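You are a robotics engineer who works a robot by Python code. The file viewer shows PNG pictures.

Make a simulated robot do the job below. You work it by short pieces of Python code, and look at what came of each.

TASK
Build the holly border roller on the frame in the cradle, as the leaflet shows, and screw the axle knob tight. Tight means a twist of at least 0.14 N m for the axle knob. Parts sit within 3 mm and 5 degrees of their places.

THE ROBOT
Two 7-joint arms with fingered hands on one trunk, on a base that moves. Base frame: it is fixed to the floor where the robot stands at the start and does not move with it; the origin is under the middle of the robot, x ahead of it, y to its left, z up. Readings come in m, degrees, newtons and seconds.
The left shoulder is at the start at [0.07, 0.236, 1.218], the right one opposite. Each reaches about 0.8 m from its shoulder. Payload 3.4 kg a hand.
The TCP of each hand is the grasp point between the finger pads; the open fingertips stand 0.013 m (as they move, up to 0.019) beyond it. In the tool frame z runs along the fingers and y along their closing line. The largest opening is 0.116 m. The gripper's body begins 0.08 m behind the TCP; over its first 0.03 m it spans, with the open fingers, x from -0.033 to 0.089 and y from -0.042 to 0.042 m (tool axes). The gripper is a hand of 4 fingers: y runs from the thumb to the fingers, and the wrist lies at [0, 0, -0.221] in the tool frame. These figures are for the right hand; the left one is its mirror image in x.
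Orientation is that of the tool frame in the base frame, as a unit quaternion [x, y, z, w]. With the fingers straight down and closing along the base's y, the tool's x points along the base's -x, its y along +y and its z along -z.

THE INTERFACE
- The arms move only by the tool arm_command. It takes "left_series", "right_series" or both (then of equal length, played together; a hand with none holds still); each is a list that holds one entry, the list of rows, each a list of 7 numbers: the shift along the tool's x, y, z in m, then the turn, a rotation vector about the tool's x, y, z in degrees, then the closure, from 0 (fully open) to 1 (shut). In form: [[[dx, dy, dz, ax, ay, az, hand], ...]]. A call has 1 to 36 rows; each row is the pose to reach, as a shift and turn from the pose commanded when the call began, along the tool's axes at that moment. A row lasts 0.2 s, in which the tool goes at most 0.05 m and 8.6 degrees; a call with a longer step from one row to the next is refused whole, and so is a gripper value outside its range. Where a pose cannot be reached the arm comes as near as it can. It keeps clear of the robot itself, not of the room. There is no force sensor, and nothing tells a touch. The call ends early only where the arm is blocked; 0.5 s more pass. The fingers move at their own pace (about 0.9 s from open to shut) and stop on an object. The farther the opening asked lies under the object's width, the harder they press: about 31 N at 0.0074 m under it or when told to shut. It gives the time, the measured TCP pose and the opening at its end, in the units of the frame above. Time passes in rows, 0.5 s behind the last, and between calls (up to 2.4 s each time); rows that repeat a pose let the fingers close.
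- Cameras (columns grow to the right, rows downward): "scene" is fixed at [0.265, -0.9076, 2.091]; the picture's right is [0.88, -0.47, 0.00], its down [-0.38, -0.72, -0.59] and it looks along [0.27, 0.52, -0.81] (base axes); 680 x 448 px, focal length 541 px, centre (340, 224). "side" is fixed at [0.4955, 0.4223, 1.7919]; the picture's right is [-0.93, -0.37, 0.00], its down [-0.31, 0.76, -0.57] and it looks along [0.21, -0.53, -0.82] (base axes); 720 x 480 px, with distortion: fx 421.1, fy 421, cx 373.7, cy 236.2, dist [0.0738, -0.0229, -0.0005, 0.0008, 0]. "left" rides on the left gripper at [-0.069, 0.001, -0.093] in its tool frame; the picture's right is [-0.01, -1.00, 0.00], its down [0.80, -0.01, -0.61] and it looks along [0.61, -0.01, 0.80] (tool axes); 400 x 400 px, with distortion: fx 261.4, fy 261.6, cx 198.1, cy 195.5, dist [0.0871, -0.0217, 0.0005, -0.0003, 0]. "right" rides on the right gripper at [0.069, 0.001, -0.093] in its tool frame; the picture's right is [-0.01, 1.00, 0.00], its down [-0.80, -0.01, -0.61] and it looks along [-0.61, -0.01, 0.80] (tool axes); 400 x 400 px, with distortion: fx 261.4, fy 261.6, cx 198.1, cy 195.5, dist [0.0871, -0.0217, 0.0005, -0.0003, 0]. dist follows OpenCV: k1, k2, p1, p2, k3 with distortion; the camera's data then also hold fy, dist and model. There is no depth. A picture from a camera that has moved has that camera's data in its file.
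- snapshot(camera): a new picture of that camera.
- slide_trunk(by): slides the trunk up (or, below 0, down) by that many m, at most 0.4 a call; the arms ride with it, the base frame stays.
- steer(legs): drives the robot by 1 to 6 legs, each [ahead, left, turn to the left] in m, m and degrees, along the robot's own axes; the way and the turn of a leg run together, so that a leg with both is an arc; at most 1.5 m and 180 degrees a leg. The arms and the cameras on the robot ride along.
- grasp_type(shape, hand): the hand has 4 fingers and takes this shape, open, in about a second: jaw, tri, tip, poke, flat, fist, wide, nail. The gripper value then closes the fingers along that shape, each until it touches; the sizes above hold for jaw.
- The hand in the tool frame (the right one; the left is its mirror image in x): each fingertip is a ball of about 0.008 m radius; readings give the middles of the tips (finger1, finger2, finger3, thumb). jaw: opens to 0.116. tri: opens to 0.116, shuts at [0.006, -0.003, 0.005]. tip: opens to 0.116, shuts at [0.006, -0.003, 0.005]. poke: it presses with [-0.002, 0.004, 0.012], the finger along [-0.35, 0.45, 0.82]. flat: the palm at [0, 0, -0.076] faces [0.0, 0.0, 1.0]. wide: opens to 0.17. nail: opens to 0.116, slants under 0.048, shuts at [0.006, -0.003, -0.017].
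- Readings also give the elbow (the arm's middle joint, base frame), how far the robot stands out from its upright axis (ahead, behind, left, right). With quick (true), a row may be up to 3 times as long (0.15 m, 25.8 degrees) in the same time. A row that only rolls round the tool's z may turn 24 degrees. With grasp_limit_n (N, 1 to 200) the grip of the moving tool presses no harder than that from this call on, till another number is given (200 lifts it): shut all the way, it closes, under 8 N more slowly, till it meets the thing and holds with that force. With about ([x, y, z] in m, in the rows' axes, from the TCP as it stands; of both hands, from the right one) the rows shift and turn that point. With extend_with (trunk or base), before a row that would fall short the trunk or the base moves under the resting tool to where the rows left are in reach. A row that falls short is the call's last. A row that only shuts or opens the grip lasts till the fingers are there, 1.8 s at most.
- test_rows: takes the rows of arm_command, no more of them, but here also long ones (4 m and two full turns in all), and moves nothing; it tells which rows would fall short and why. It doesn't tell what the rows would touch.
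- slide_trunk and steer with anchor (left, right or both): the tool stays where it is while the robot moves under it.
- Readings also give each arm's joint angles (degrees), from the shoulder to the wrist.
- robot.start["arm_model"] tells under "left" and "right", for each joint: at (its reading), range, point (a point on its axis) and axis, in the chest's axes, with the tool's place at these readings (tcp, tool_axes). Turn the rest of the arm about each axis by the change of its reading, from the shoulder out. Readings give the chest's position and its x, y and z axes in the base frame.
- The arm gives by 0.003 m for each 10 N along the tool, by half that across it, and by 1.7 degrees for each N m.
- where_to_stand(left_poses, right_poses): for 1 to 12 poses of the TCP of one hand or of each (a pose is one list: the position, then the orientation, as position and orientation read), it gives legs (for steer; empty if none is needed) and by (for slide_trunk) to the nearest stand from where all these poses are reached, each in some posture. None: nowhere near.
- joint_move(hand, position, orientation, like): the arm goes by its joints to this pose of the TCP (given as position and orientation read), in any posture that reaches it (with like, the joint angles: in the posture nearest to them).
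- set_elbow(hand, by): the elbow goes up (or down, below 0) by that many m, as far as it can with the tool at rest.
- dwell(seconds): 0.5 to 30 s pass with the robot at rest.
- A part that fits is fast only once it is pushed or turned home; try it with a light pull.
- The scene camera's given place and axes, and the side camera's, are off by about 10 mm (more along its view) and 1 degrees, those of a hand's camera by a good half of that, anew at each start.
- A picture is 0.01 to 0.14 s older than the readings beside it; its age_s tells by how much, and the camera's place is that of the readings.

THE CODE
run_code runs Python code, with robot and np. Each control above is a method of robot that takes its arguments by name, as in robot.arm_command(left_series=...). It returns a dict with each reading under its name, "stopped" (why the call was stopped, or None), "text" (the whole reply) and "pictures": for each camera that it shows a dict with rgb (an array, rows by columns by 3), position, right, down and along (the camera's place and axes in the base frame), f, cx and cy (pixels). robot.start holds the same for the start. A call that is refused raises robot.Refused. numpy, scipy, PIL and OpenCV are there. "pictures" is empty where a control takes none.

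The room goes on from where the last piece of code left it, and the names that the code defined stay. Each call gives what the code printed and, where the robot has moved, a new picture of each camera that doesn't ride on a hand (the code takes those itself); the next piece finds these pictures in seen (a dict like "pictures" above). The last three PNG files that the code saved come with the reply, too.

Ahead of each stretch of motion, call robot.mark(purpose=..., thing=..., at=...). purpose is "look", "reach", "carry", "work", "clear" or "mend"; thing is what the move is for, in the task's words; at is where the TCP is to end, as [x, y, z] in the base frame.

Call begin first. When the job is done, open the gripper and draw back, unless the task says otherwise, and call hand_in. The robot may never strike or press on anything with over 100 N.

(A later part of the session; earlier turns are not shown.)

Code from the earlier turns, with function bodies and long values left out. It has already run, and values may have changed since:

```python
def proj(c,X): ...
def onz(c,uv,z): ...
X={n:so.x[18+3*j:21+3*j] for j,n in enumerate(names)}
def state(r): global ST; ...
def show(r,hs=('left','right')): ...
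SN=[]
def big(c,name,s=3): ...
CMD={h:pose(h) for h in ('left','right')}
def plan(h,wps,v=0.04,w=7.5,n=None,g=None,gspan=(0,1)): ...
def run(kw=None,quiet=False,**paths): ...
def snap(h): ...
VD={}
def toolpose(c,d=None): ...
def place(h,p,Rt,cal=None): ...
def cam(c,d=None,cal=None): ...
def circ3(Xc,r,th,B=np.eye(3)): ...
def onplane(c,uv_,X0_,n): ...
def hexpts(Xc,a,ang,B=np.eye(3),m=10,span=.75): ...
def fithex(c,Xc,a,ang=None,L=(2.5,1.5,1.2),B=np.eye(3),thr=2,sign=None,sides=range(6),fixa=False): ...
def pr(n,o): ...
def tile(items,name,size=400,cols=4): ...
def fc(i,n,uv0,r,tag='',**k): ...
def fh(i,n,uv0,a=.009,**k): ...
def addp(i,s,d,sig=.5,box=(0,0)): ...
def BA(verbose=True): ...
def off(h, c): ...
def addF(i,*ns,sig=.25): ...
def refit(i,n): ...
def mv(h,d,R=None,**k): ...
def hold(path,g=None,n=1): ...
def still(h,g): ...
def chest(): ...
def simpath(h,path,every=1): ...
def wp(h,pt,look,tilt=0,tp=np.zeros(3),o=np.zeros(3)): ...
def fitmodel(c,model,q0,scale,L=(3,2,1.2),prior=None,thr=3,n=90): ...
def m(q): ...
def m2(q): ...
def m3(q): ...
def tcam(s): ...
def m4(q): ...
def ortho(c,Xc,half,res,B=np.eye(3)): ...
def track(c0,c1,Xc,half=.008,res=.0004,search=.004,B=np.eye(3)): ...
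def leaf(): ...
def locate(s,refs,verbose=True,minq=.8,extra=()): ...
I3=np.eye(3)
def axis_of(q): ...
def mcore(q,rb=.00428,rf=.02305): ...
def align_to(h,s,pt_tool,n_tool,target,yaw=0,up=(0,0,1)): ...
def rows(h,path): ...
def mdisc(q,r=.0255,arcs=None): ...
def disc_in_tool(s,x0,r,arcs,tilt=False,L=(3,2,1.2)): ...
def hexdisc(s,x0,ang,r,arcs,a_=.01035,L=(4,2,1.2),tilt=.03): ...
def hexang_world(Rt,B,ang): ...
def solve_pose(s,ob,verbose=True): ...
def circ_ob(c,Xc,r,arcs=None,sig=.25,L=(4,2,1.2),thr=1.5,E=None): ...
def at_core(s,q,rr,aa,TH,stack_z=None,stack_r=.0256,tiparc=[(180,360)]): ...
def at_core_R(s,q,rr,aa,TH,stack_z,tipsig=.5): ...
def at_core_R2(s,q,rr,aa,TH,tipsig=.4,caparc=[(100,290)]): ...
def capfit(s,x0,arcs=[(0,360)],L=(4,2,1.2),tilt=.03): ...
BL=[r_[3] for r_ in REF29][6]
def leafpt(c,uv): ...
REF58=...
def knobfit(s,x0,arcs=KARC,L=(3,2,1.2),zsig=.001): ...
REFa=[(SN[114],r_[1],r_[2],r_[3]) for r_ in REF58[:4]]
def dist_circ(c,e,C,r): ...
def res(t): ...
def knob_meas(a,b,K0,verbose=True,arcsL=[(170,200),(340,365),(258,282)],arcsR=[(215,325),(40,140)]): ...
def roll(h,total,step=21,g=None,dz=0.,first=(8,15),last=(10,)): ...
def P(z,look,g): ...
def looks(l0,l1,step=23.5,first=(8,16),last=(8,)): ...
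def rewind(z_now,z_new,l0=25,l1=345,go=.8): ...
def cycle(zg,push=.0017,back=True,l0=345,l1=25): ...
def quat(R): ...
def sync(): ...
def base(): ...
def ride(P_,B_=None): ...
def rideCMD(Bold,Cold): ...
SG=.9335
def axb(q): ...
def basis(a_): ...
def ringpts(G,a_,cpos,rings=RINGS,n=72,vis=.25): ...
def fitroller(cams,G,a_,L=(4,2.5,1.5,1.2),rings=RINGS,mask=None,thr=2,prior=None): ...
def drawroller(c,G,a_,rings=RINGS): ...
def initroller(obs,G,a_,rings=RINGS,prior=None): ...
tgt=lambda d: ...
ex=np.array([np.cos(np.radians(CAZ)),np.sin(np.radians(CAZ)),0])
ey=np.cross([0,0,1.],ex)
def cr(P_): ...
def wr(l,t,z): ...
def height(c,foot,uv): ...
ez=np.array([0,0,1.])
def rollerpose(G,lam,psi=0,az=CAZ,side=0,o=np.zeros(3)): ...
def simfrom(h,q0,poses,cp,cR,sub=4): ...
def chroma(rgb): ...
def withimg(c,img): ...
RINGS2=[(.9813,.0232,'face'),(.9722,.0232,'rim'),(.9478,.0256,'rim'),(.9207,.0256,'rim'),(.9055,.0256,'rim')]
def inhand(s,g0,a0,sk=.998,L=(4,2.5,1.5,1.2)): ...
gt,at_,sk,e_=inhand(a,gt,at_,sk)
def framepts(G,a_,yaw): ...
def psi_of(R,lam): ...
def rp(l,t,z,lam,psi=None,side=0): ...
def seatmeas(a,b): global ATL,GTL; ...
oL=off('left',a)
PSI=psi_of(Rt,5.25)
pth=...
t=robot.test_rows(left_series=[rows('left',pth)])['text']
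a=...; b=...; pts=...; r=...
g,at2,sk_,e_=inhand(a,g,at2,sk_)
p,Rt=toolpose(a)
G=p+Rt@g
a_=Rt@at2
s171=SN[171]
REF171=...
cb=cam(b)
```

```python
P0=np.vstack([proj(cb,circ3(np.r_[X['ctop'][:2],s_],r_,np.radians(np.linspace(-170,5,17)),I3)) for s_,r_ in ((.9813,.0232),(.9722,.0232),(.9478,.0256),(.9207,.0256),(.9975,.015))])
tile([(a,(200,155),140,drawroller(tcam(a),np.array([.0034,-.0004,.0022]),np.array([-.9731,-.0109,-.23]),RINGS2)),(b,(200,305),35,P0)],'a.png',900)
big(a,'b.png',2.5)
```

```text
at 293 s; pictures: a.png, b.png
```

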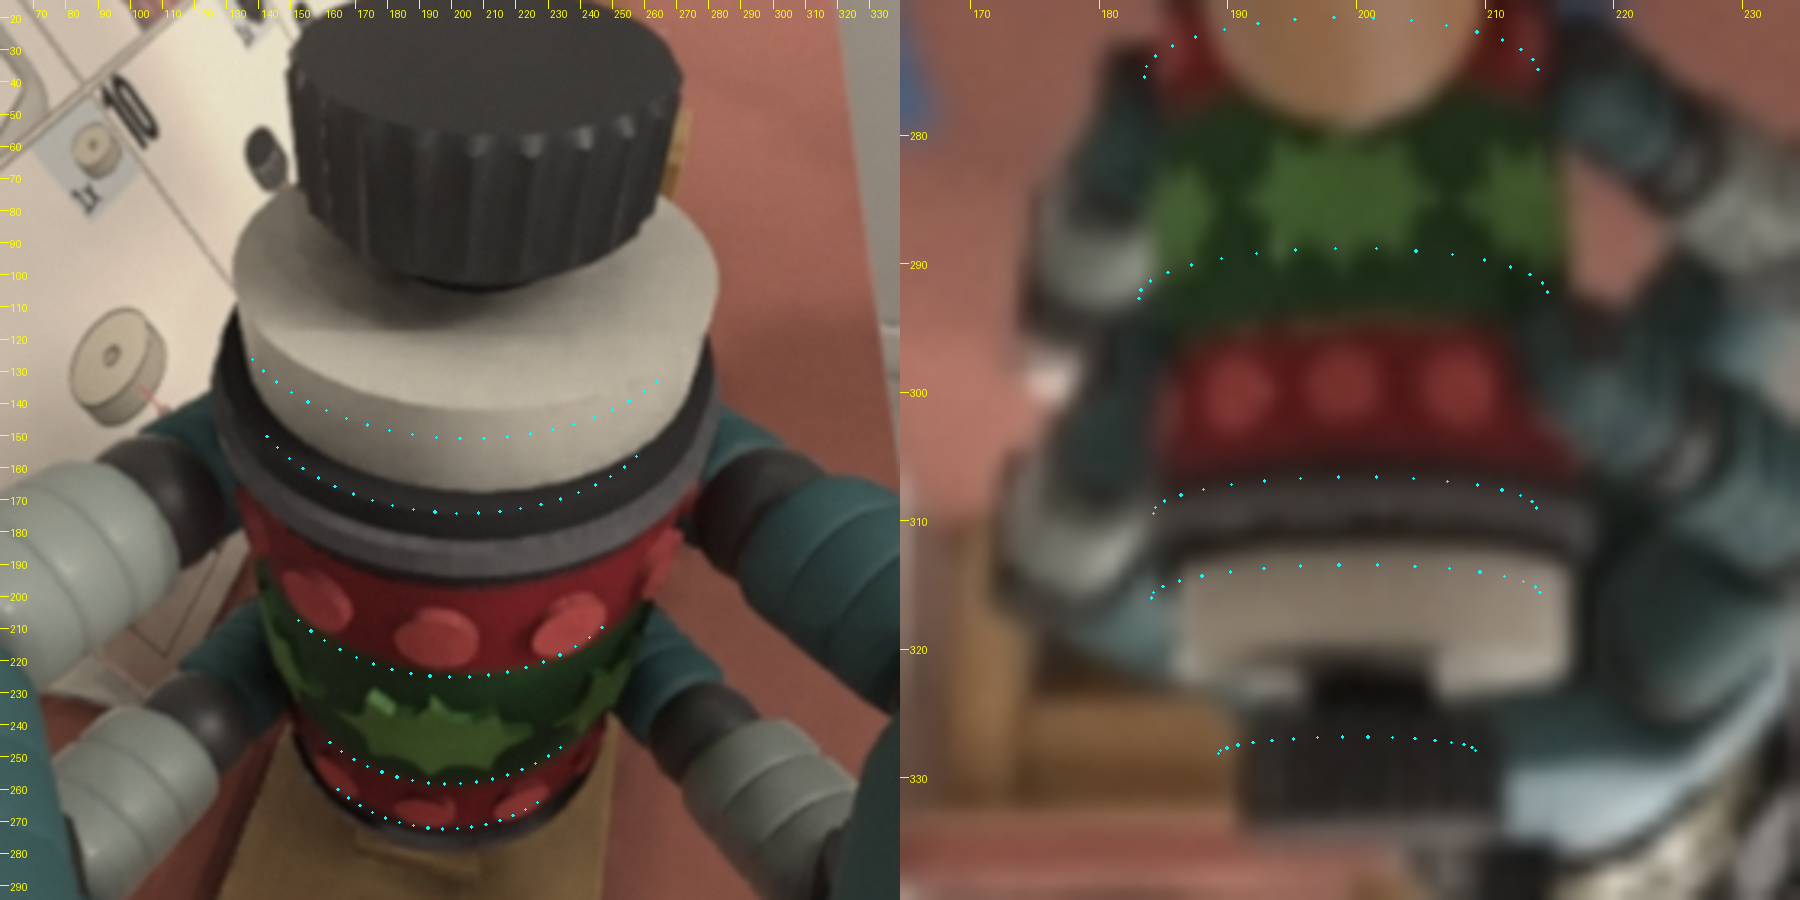

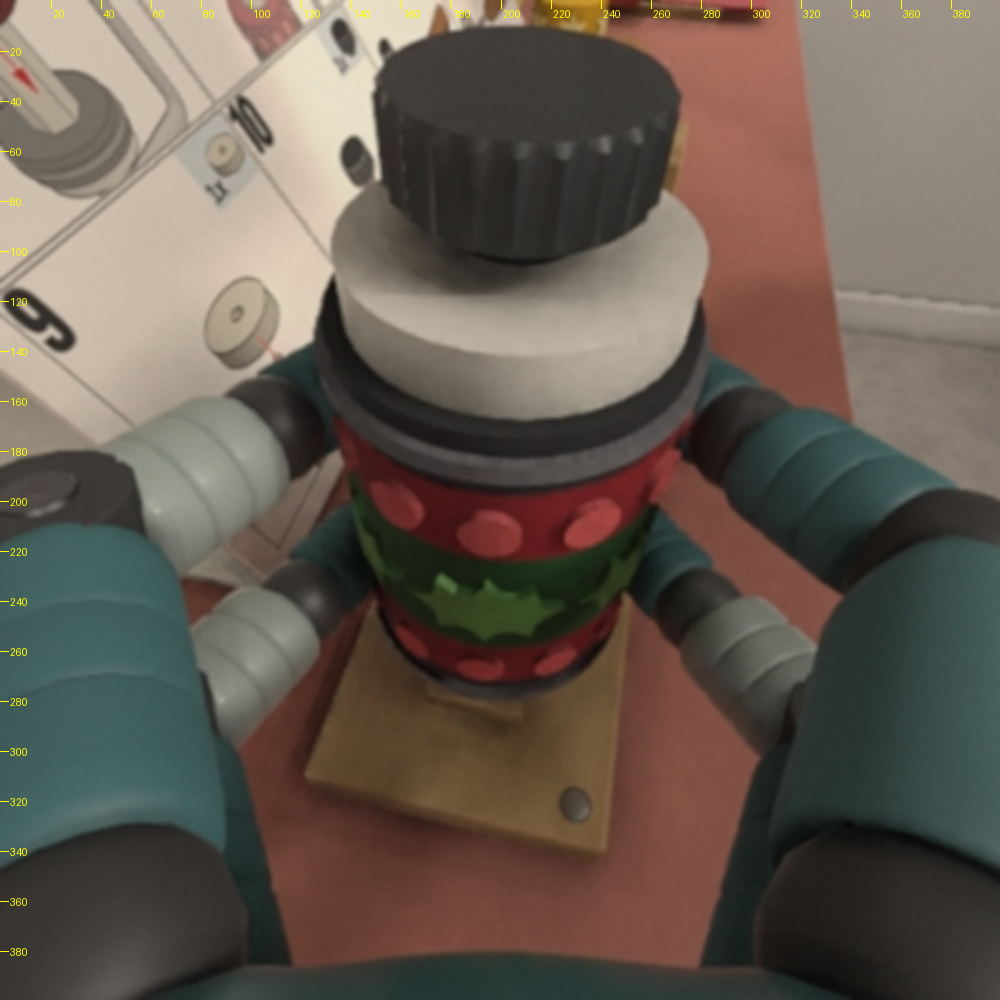

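```python
tc=tcam(a)
obs=[(tc,0,(207,141.5)),(tc,0,(160,131)),(tc,0,(133.5,100)),(tc,0,(283,103)),(tc,0,(255,132)),(tc,1,(207,167.3)),(tc,1,(160,153.5)),(tc,1,(253,154)),(tc,2,(198,223)),(tc,2,(155,208)),(tc,2,(243,212)),(tc,3,(198,258.5)),(tc,3,(165,249)),(tc,3,(232,250))]
g,at2=initroller(obs,np.array([.001,-.001,.002]),np.array([-.975,-.03,-.22]),rings=RINGS2)
g,at2,sk_,e_=inhand(a,g,at2,.9975,L=(3,2,1.2))
p,Rt=toolpose(a); G=p+Rt@g; a_=Rt@at2; print('drum',cr(G),'foot',cr(G+a_*(.875-SG)),'lean',np.degrees(a_@ex),np.degrees(a_@ey))
sc2=snap('scene'); si2=snap('side')
tile([(a,(200,145),140,e_),(sc2,(338,245),30,None)],'a.png',900)
# the frame as it sat at the start
for k in range(0,30):
    s=SN[k]
    if s['h'] in('left','right'):
        u=proj(cam(s),wr(.03,0,.875))[0]; d=np.linalg.norm(cam(s)['position']-wr(.03,0,.875))
        if 20<u.min() and u.max()<380 and d<.4: print(k,s['h'],u.round(0),round(d,3),cr(cam(s)['position']))
```

```text
[ 0.0009 -0.0009 -0.0002] [-0.9798 -0.0251 -0.1985] [ 1.   1.1 -1.7  1.4 -1.   0.9 -1.1 -2.5  0.9  1.4 -0.5 -0.5  0.7 -0.3]
in hand [ 0.0003 -0.0018 -0.0002] [-0.9768 -0.0086 -0.214 ] knob top s 0.9971 r 0.015 rms 0.24 158 sd [0.04 0.08 0.07] [0.06 0.1 ]
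drum [[ -0.6  -1.7 939.7]] foot [[ -1.4  -1.7 881.2]] lean 0.7666073592121975 0.017878403742333716
12 left [195.  97.] 0.319 [[-101.9   15.2 1164.6]]
21 left [198. 207.] 0.267 [[ -61.3    4.1 1125.5]]
22 left [199. 196.] 0.239 [[ -61.1    4.3 1096.4]]
23 left [200. 189.] 0.227 [[ -61.8    5.7 1082.6]]
24 left [199. 153.] 0.178 [[ -63.5    3.8 1026.1]]
25 left [200. 153.] 0.177 [[ -62.9    3.9 1025.2]]
29 right [195. 188.] 0.333 [[ 251.4  -90.6 1106.3]]
at 293 s; pictures: a.png
```

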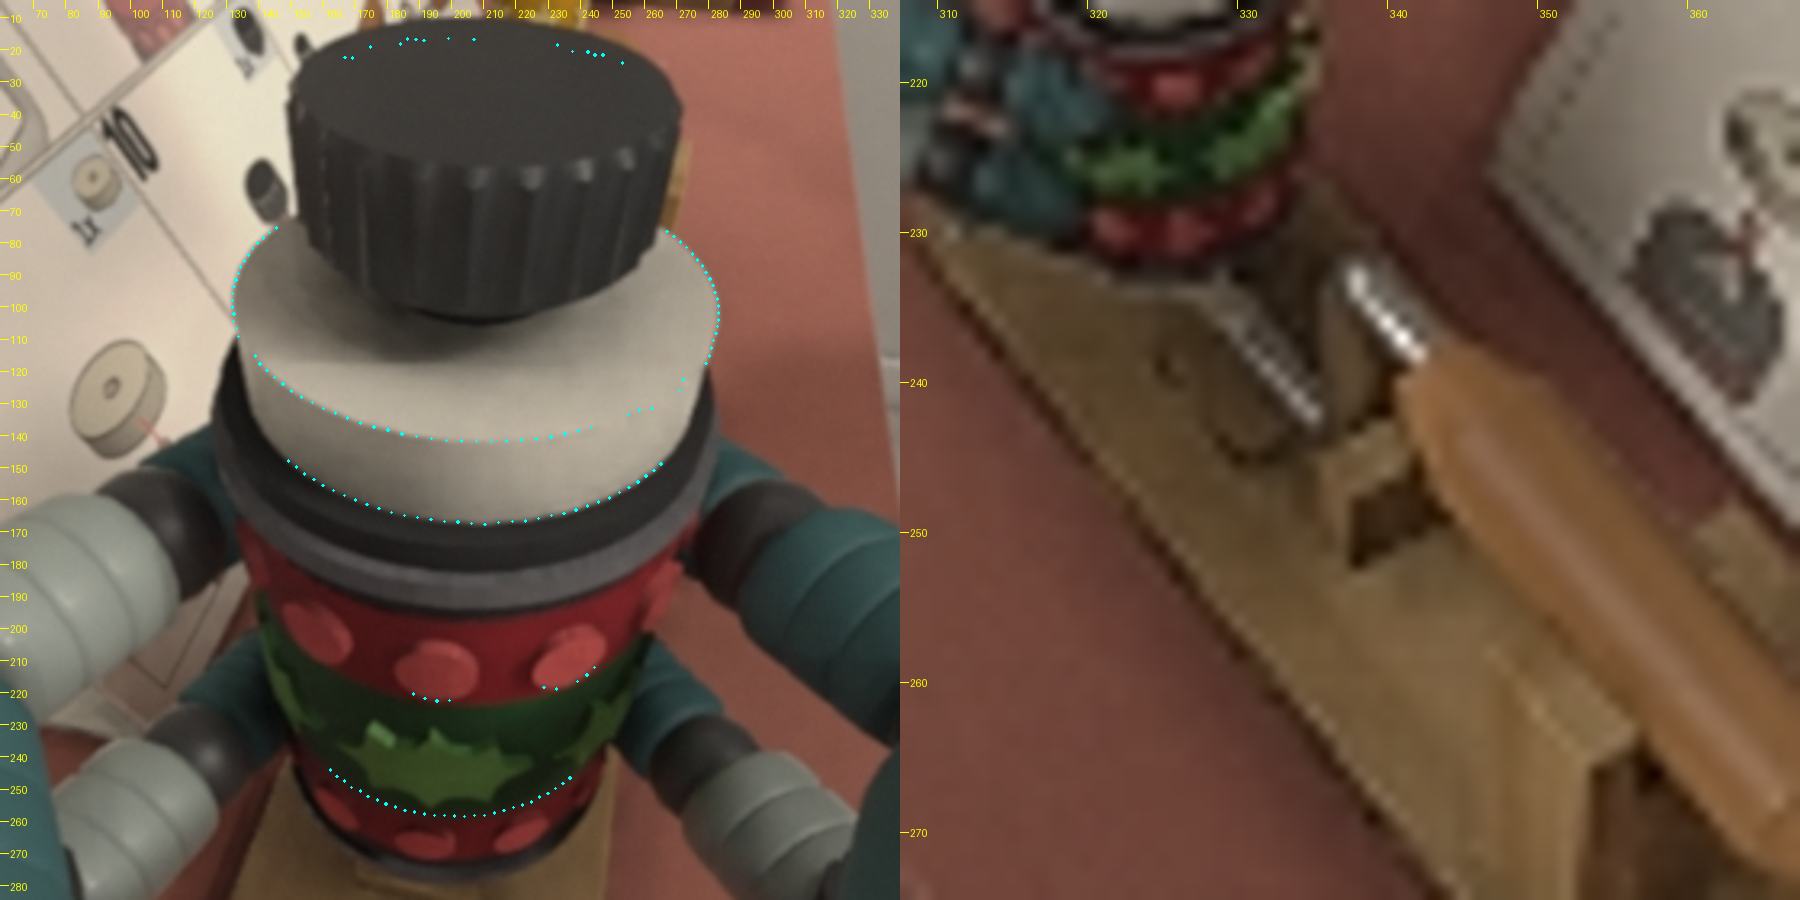

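```python
its=[]
mp=np.array([wr(l,t,z) for l,t,z in ((-.009,.012,.8775),(-.009,-.012,.8775),(-.018,.012,.8775),(-.018,-.012,.8775),(.014,-.0043,.878),(.014,.0057,.878),(.0457,-.0043,.878),(.0457,.0057,.878),(0,0,.8806),(0,0,.871))])
for k,hf in ((12,22),(21,28),(24,38),(29,22)):
    c=cam(SN[k]); its.append((SN[k],proj(c,wr(.008,0,.877))[0],hf,proj(c,mp)))
tile(its,'a.png',750,2)
```

```text
at 293 s; pictures: a.png
```

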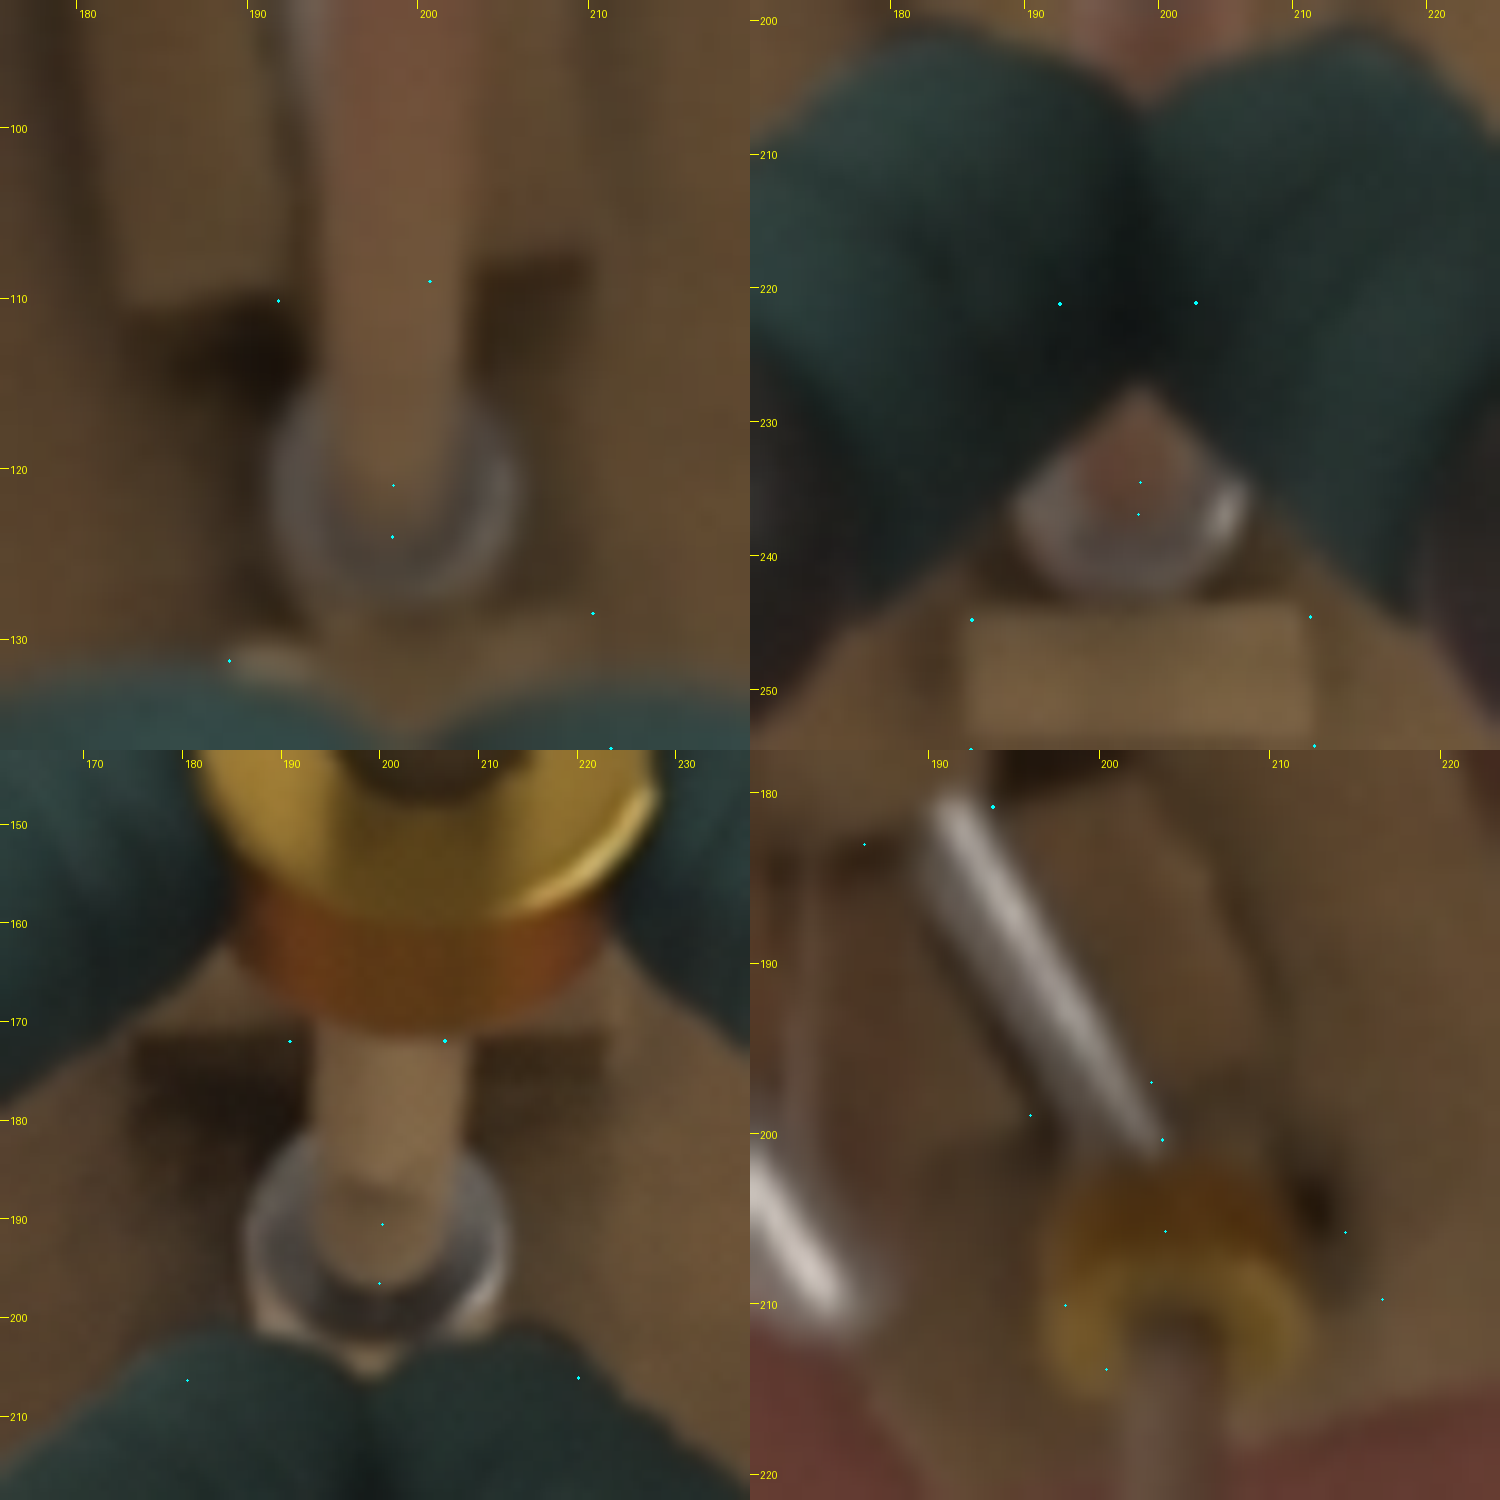

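```python
for sk0 in (.9985,.9995):
    g,at2,sk_,e_=inhand(a,np.array([.0003,-.0018,-.0002]),np.array([-.9768,-.0086,-.214]),sk0,L=(4,3,2,1.2))
    p,Rt=toolpose(a); G=p+Rt@g; a_=Rt@at2; print('drum',cr(G),'foot',cr(G+a_*(.875-SG)),'lean',np.degrees(a_@ex),np.degrees(a_@ey))
tile([(a,(200,145),140,e_)],'a.png',900)
print(off('left',a)-oL)
```

```text
in hand [ 0.0004 -0.0016 -0.0002] [-0.9769 -0.0124 -0.2133] knob top s 0.9986 r 0.015 rms 0.2 181 sd [0.05 0.07 0.06] [0.05 0.09]
drum [[ -0.7  -1.5 939.6]] foot [[ -1.5  -1.3 881.1]] lean 0.8561073818243949 -0.18398392728699609
in hand [ 0.0003 -0.0017 -0.0002] [-0.9768 -0.0096 -0.214 ] knob top s 0.9999 r 0.015 rms 0.25 159 sd [0.05 0.08 0.06] [0.06 0.1 ]
drum [[ -0.6  -1.6 939.6]] foot [[ -1.4  -1.6 881.1]] lean 0.7801429046642472 -0.03771956082943249
[ 0.0001 -0.0007  0.0028]
at 293 s; pictures: a.png
```

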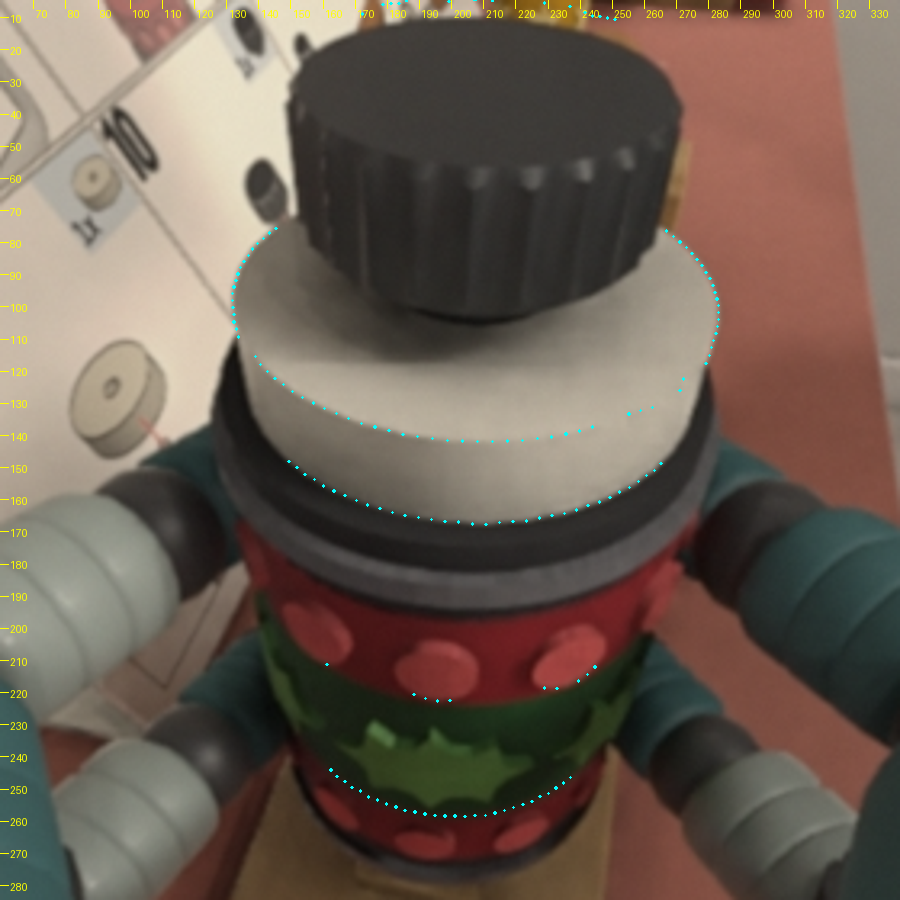

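```python
GTL,ATL=np.array([.0004,-.0016,-.0002]),np.array([-.9769,-.0124,-.2133])
p0,R0_=CMD['left']
pth=[(p0+ez*.003,R0_,1.),(p0+ez*.005+ex*.0008+ey*.0004,R0_,1.),(p0+ez*.005+ex*.002+ey*.001,R0_,1.)]
r=run(left=pth); print(r['left_fingertips']); a=snap('left'); b=snap('right')
def seatmeas2(a):
    global GTL,ATL
    best=None
    for dx in (0,.001,.002):
      for sk0 in (.9975,.9986):
        import io,contextlib
        with contextlib.redirect_stdout(io.StringIO()) as f_: o=inhand(a,GTL+[dx,0,dx*.5],ATL,sk0,L=(5,3,2,1.2))
        if best is None or len(o[3])>len(best[0][3]): best=(o,f_.getvalue())
    print(best[1].strip()); GTL,ATL,sk_,e_=best[0]
    VD[a['id']]=np.zeros(6); ca=cam(a); E=[]; ob=circ_ob(ca,X['s1'],.0037,E=E,L=(3,1.5,1.2))
    locate(a,REF58[2:4]+REFa[2:4]+[REF58[1],REFa[1]],extra=[(ob[0],ob[1],1)]); p,Rt=toolpose(a); G=p+Rt@GTL; a_=Rt@ATL
    print('drum',cr(G),'axle foot',cr(G+a_*(.875-SG)),'knob top z',round((G+a_*(sk_-SG))[2],4),'lean l,t',np.degrees(np.arcsin(a_@ex)).round(2),np.degrees(np.arcsin(a_@ey)).round(2))
    return G,a_,e_
G,a_,e_=seatmeas2(a)
tile([(a,(200,170),170,e_),(b,(198,280),60,None)],'a.png',900)
```

```text
left rows 3 err mm [-3.6  7.7 -1.3] deg [0.21 0.48 0.1 ]
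t 294.6 stopped None base [0.2139, -0.1754, -6.6] chest [0.2173, -0.1759, 1.0365]
left [0.6644, -0.1407, 0.9421] [0.456, 0.638, -0.367, 0.501] 0.0408 [51.9, 79.1, -59.0, 132.0, -52.5, 19.1, -138.0] elbow [0.4079, 0.3067, 1.0006]
[[-0.0188, 0.0252, 0.0039], [0.0193, 0.0269, 0.0046], [0.0194, -0.0278, 0.0042], [-0.0182, -0.0271, 0.0042]]
in hand [ 0.0008 -0.0016 -0.0001] [-0.9743 -0.0035 -0.225 ] knob top s 0.9976 r 0.0149 rms 0.18 184 sd [0.04 0.07 0.07] [0.06 0.09]
  r 0.00376 rms 0.07 shift [-1.  -0.9  0. ]
locate 5 of 6 [ 1.08  0.99 -0.92] [ 0.04 -0.04 -0.21] res [[0.65, -0.8], [-0.29, 0.04], [-0.07, 0.68], [-0.29, 0.18], [0.27, -0.2]]
drum [[  0.6  -0.8 941. ]] axle foot [[  0.4  -1.2 882.5]] knob top z 1.0051 lean l,t 0.21 0.41
at 295 s; pictures: scene, side, a.png
```

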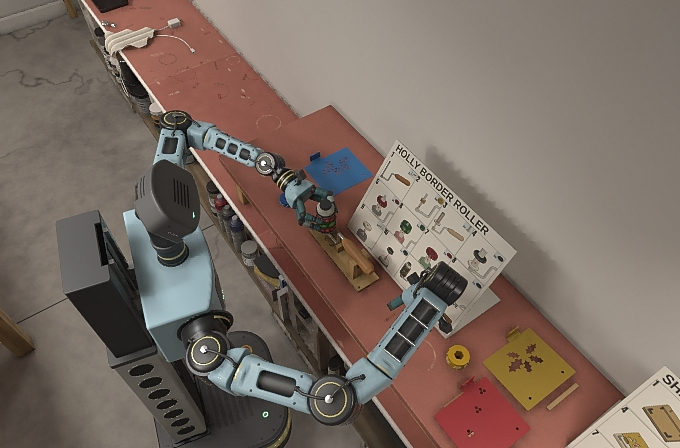

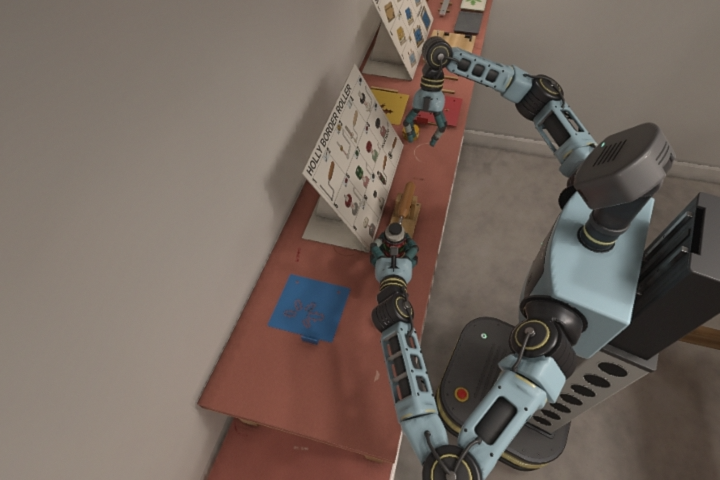

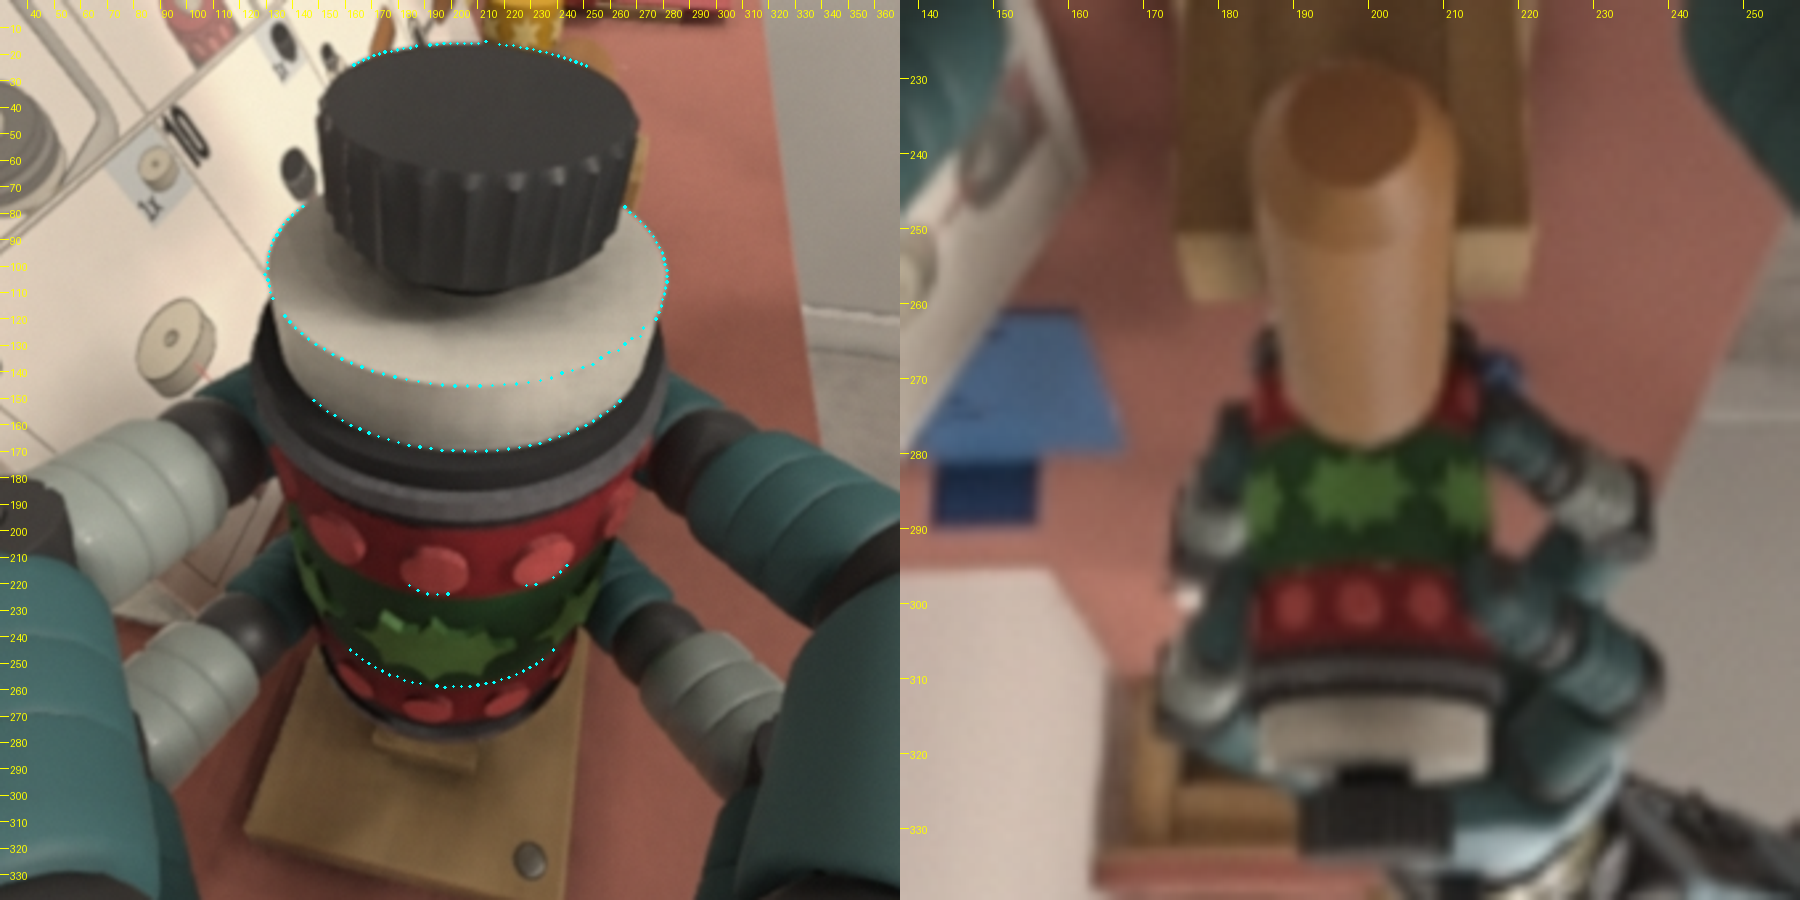

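```python
p0,R0_=CMD['left']; sh=ex*.0008+ey*.0007
pth=[(p0+sh-ez*z,R0_,1.) for z in (0,.0012,.0026,.004)]
r=run(left=pth); print(r['left_fingertips']); a=snap('left'); b=snap('right')
G,a_,e_=seatmeas2(a)
locate(b,REF171); cb=cam(b)
P0=np.vstack([proj(cb,circ3(np.r_[X['ctop'][:2],s_],r_,np.radians(np.linspace(-170,5,17)),I3)) for s_,r_ in ((.9813,.0232),(.9722,.0232),(.9478,.0256),(.9985,.015))])
tile([(a,(200,170),170,e_),(b,(200,305),35,P0)],'a.png',900)
```

```text
left rows 4 err mm [-3.4  8.3 -0.7] deg [0.28 0.43 0.15]
t 295.8 stopped None base [0.2139, -0.1754, -6.6] chest [0.2169, -0.1758, 1.0358]
left [0.6654, -0.1408, 0.9387] [0.456, 0.638, -0.366, 0.501] 0.0408 [51.7, 78.6, -59.3, 131.8, -53.1, 18.8, -138.0] elbow [0.4089, 0.3054, 0.9978]
[[-0.0188, 0.0252, 0.0039], [0.0193, 0.0269, 0.0046], [0.0194, -0.0278, 0.0042], [-0.0182, -0.0271, 0.0042]]
in hand [ 0.0008 -0.0015 -0.0003] [-0.9756 -0.0049 -0.2193] knob top s 0.9976 r 0.0149 rms 0.17 185 sd [0.04 0.07 0.06] [0.06 0.08]
  r 0.00375 rms 0.06 shift [-1.3 -0.1  0. ]
locate 6 of 6 [1.2  0.39 0.08] [ 0.02 -0.05 -0.09] res [[0.17, -0.67], [-0.3, 0.06], [0.15, 0.32], [-0.27, 0.19], [-0.02, 0.03], [0.11, -0.35]]
drum [[  1.4  -0.3 937.8]] axle foot [[  0.9  -0.7 879.3]] knob top z 1.0019 lean l,t 0.55 0.39
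locate 6 of 6 [-1.11 -0.22 -0.98] [-0.03  0.02  0.04] res [[0.04, 0.03], [0.03, -0.0], [-0.03, 0.0], [-0.01, 0.0], [-0.07, -0.02], [0.25, -0.11]]
at 296 s; pictures: scene, side, a.png
```

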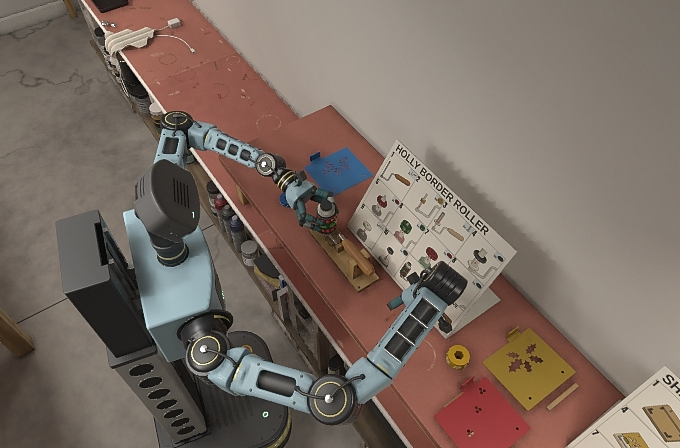

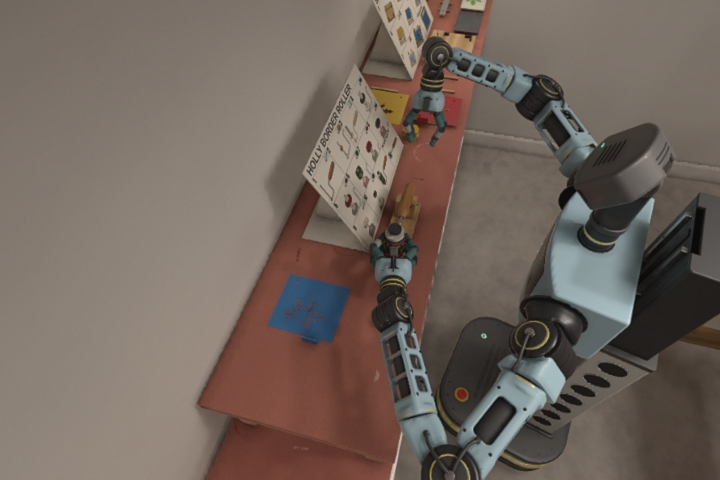

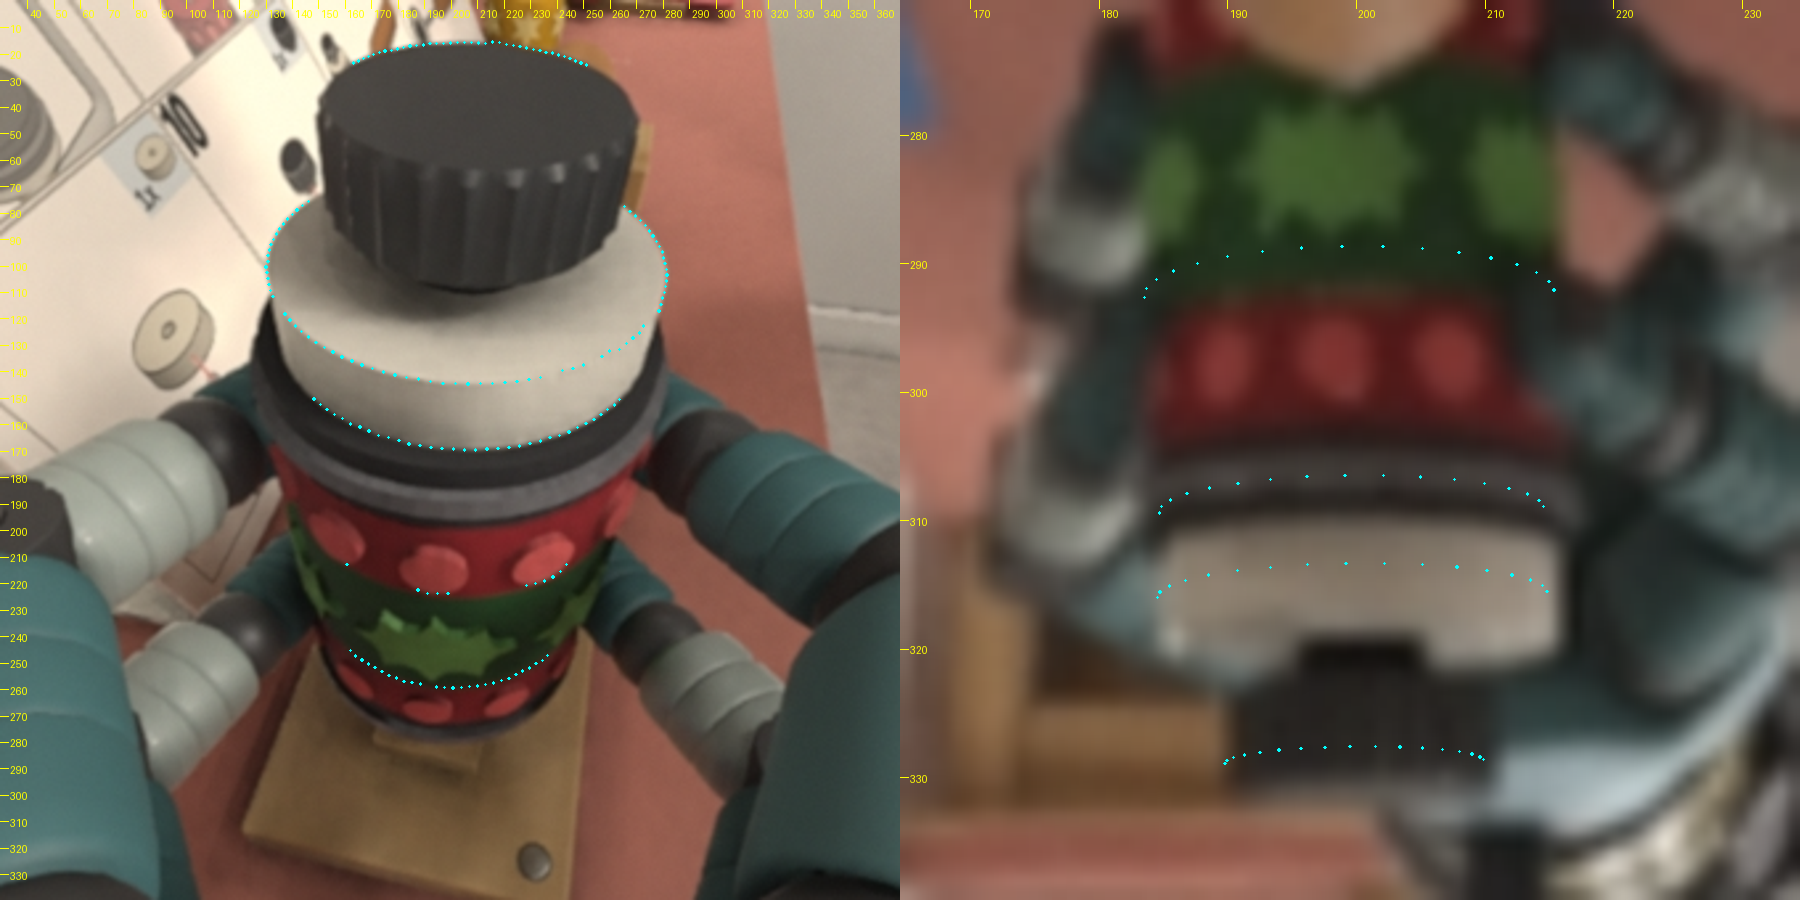

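```python
p0,R0_=CMD['left']
pth=[(p0-ez*z-ex*z*.1,R0_,1.) for z in (.0016,.0033,.0047)]
r=run(left=pth); print(r['left_fingertips']); a=snap('left'); b=snap('right')
G,a_,e_=seatmeas2(a)
locate(b,REF171); cb=cam(b)
P0=np.vstack([proj(cb,circ3(np.r_[X['ctop'][:2],s_],r_,np.radians(np.linspace(-170,5,17)),I3)) for s_,r_ in ((.9813,.0232),(.9722,.0232),(.9478,.0256),(.9985,.015))])
tile([(a,(200,170),170,e_),(b,(200,305),35,P0)],'a.png',900)
```

```text
left rows 3 err mm [-3.2  8.7  0.9] deg [0.07 0.29 0.03]
t 296.7 stopped None base [0.2139, -0.1754, -6.6] chest [0.2167, -0.1758, 1.0359]
left [0.6656, -0.14, 0.9356] [0.456, 0.636, -0.367, 0.502] 0.0408 [50.4, 78.5, -59.0, 131.6, -52.1, 18.4, -140.0] elbow [0.406, 0.3052, 0.9986]
[[-0.0188, 0.0252, 0.0039], [0.0193, 0.0269, 0.0046], [0.0194, -0.0278, 0.0042], [-0.0182, -0.0271, 0.0042]]
in hand [ 0.0007 -0.0015 -0.0003] [-0.9742 -0.0035 -0.2255] knob top s 0.9983 r 0.015 rms 0.18 183 sd [0.04 0.07 0.07] [0.06 0.09]
  r 0.00376 rms 0.07 shift [-0.5 -0.2  0. ]
locate 5 of 6 [0.52 0.42 0.04] [ 0.   -0.02 -0.11] res [[0.32, -0.53], [-0.18, 0.45], [0.14, -0.05], [-0.15, 0.62], [-0.08, -0.33]]
drum [[  1.   -0.1 933.8]] axle foot [[  1.   -0.4 875.3]] knob top z 0.9986 lean l,t -0.01 0.27
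locate 6 of 6 [-1.04 -0.23 -1.01] [-0.04  0.02  0.04] res [[0.04, 0.07], [0.04, 0.03], [-0.03, -0.02], [-0.01, 0.01], [-0.07, -0.05], [0.22, -0.16]]
at 297 s; pictures: scene, side, a.png
```

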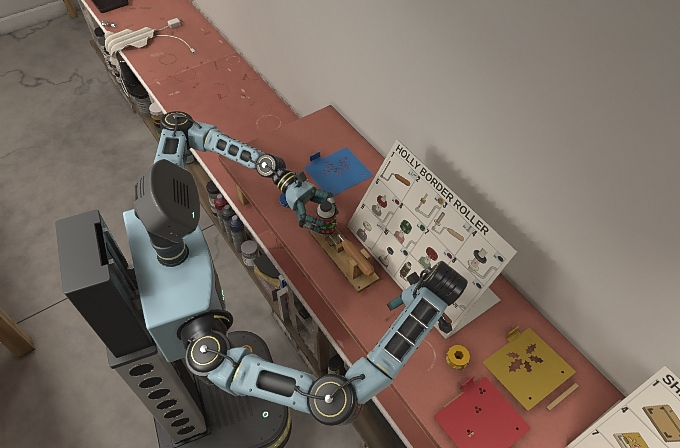

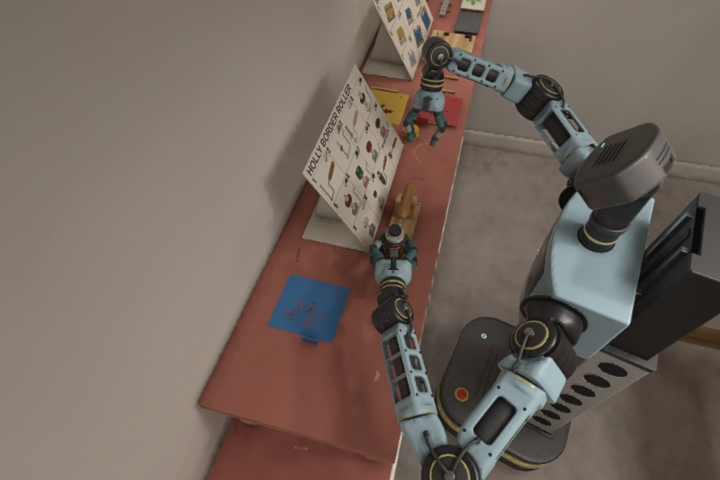

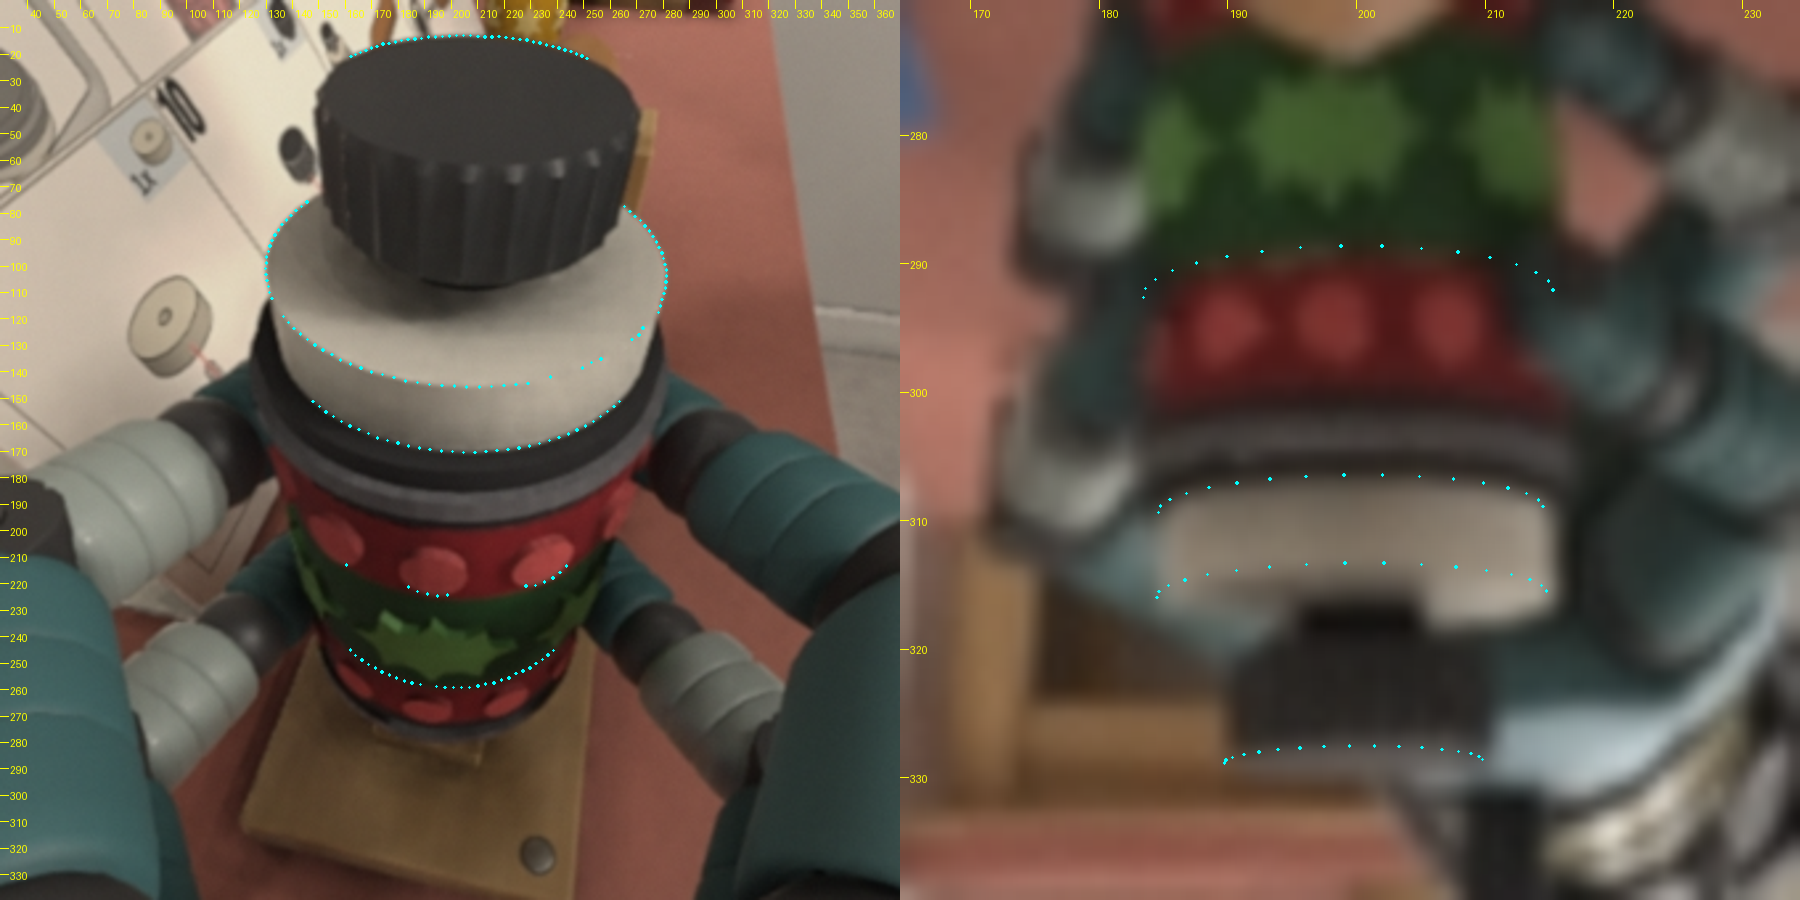

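```python
import inspect
sc=snap('scene'); sd=snap('side'); sl_=snap('left'); sr=snap('right')
big(sc,'a.png',2); big(sd,'b.png',2)
tile([(sl_,(200,200),200,[]),(sr,(200,200),200,[])],'c.png',700)
show(ST)
print([k for k in ST])
```

```text
t 296.7 stopped None base [0.2139, -0.1754, -6.6] chest [0.2167, -0.1758, 1.0359]
left [0.6656, -0.14, 0.9356] [0.456, 0.636, -0.367, 0.502] 0.0408 [50.4, 78.5, -59.0, 131.6, -52.1, 18.4, -140.0] elbow [0.406, 0.3052, 0.9986]
right [0.701, -0.4812, 0.9842] [0.732, -0.658, -0.13, -0.117] 0.0444 [100.4, 48.7, -76.9, 73.9, -68.7, 105.8, 20.3] elbow [0.4298, -0.6254, 1.0806]
['stopped', 'text', 't', 'left_position', 'left_orientation', 'left_grip_width', 'left_shape', 'left_fingertips', 'left_joint angles', 'left_elbow', 'right_position', 'right_orientation', 'right_grip_width', 'right_shape', 'right_fingertips', 'right_joint angles', 'right_elbow', "left joints allow a turn about the tool's z of", 'trunk travel left (down, up)', 'robot x, y, heading', 'stands out', 'chest position', 'chest axes', 'pictures']
at 297 s; pictures: a.png, b.png, c.png
```

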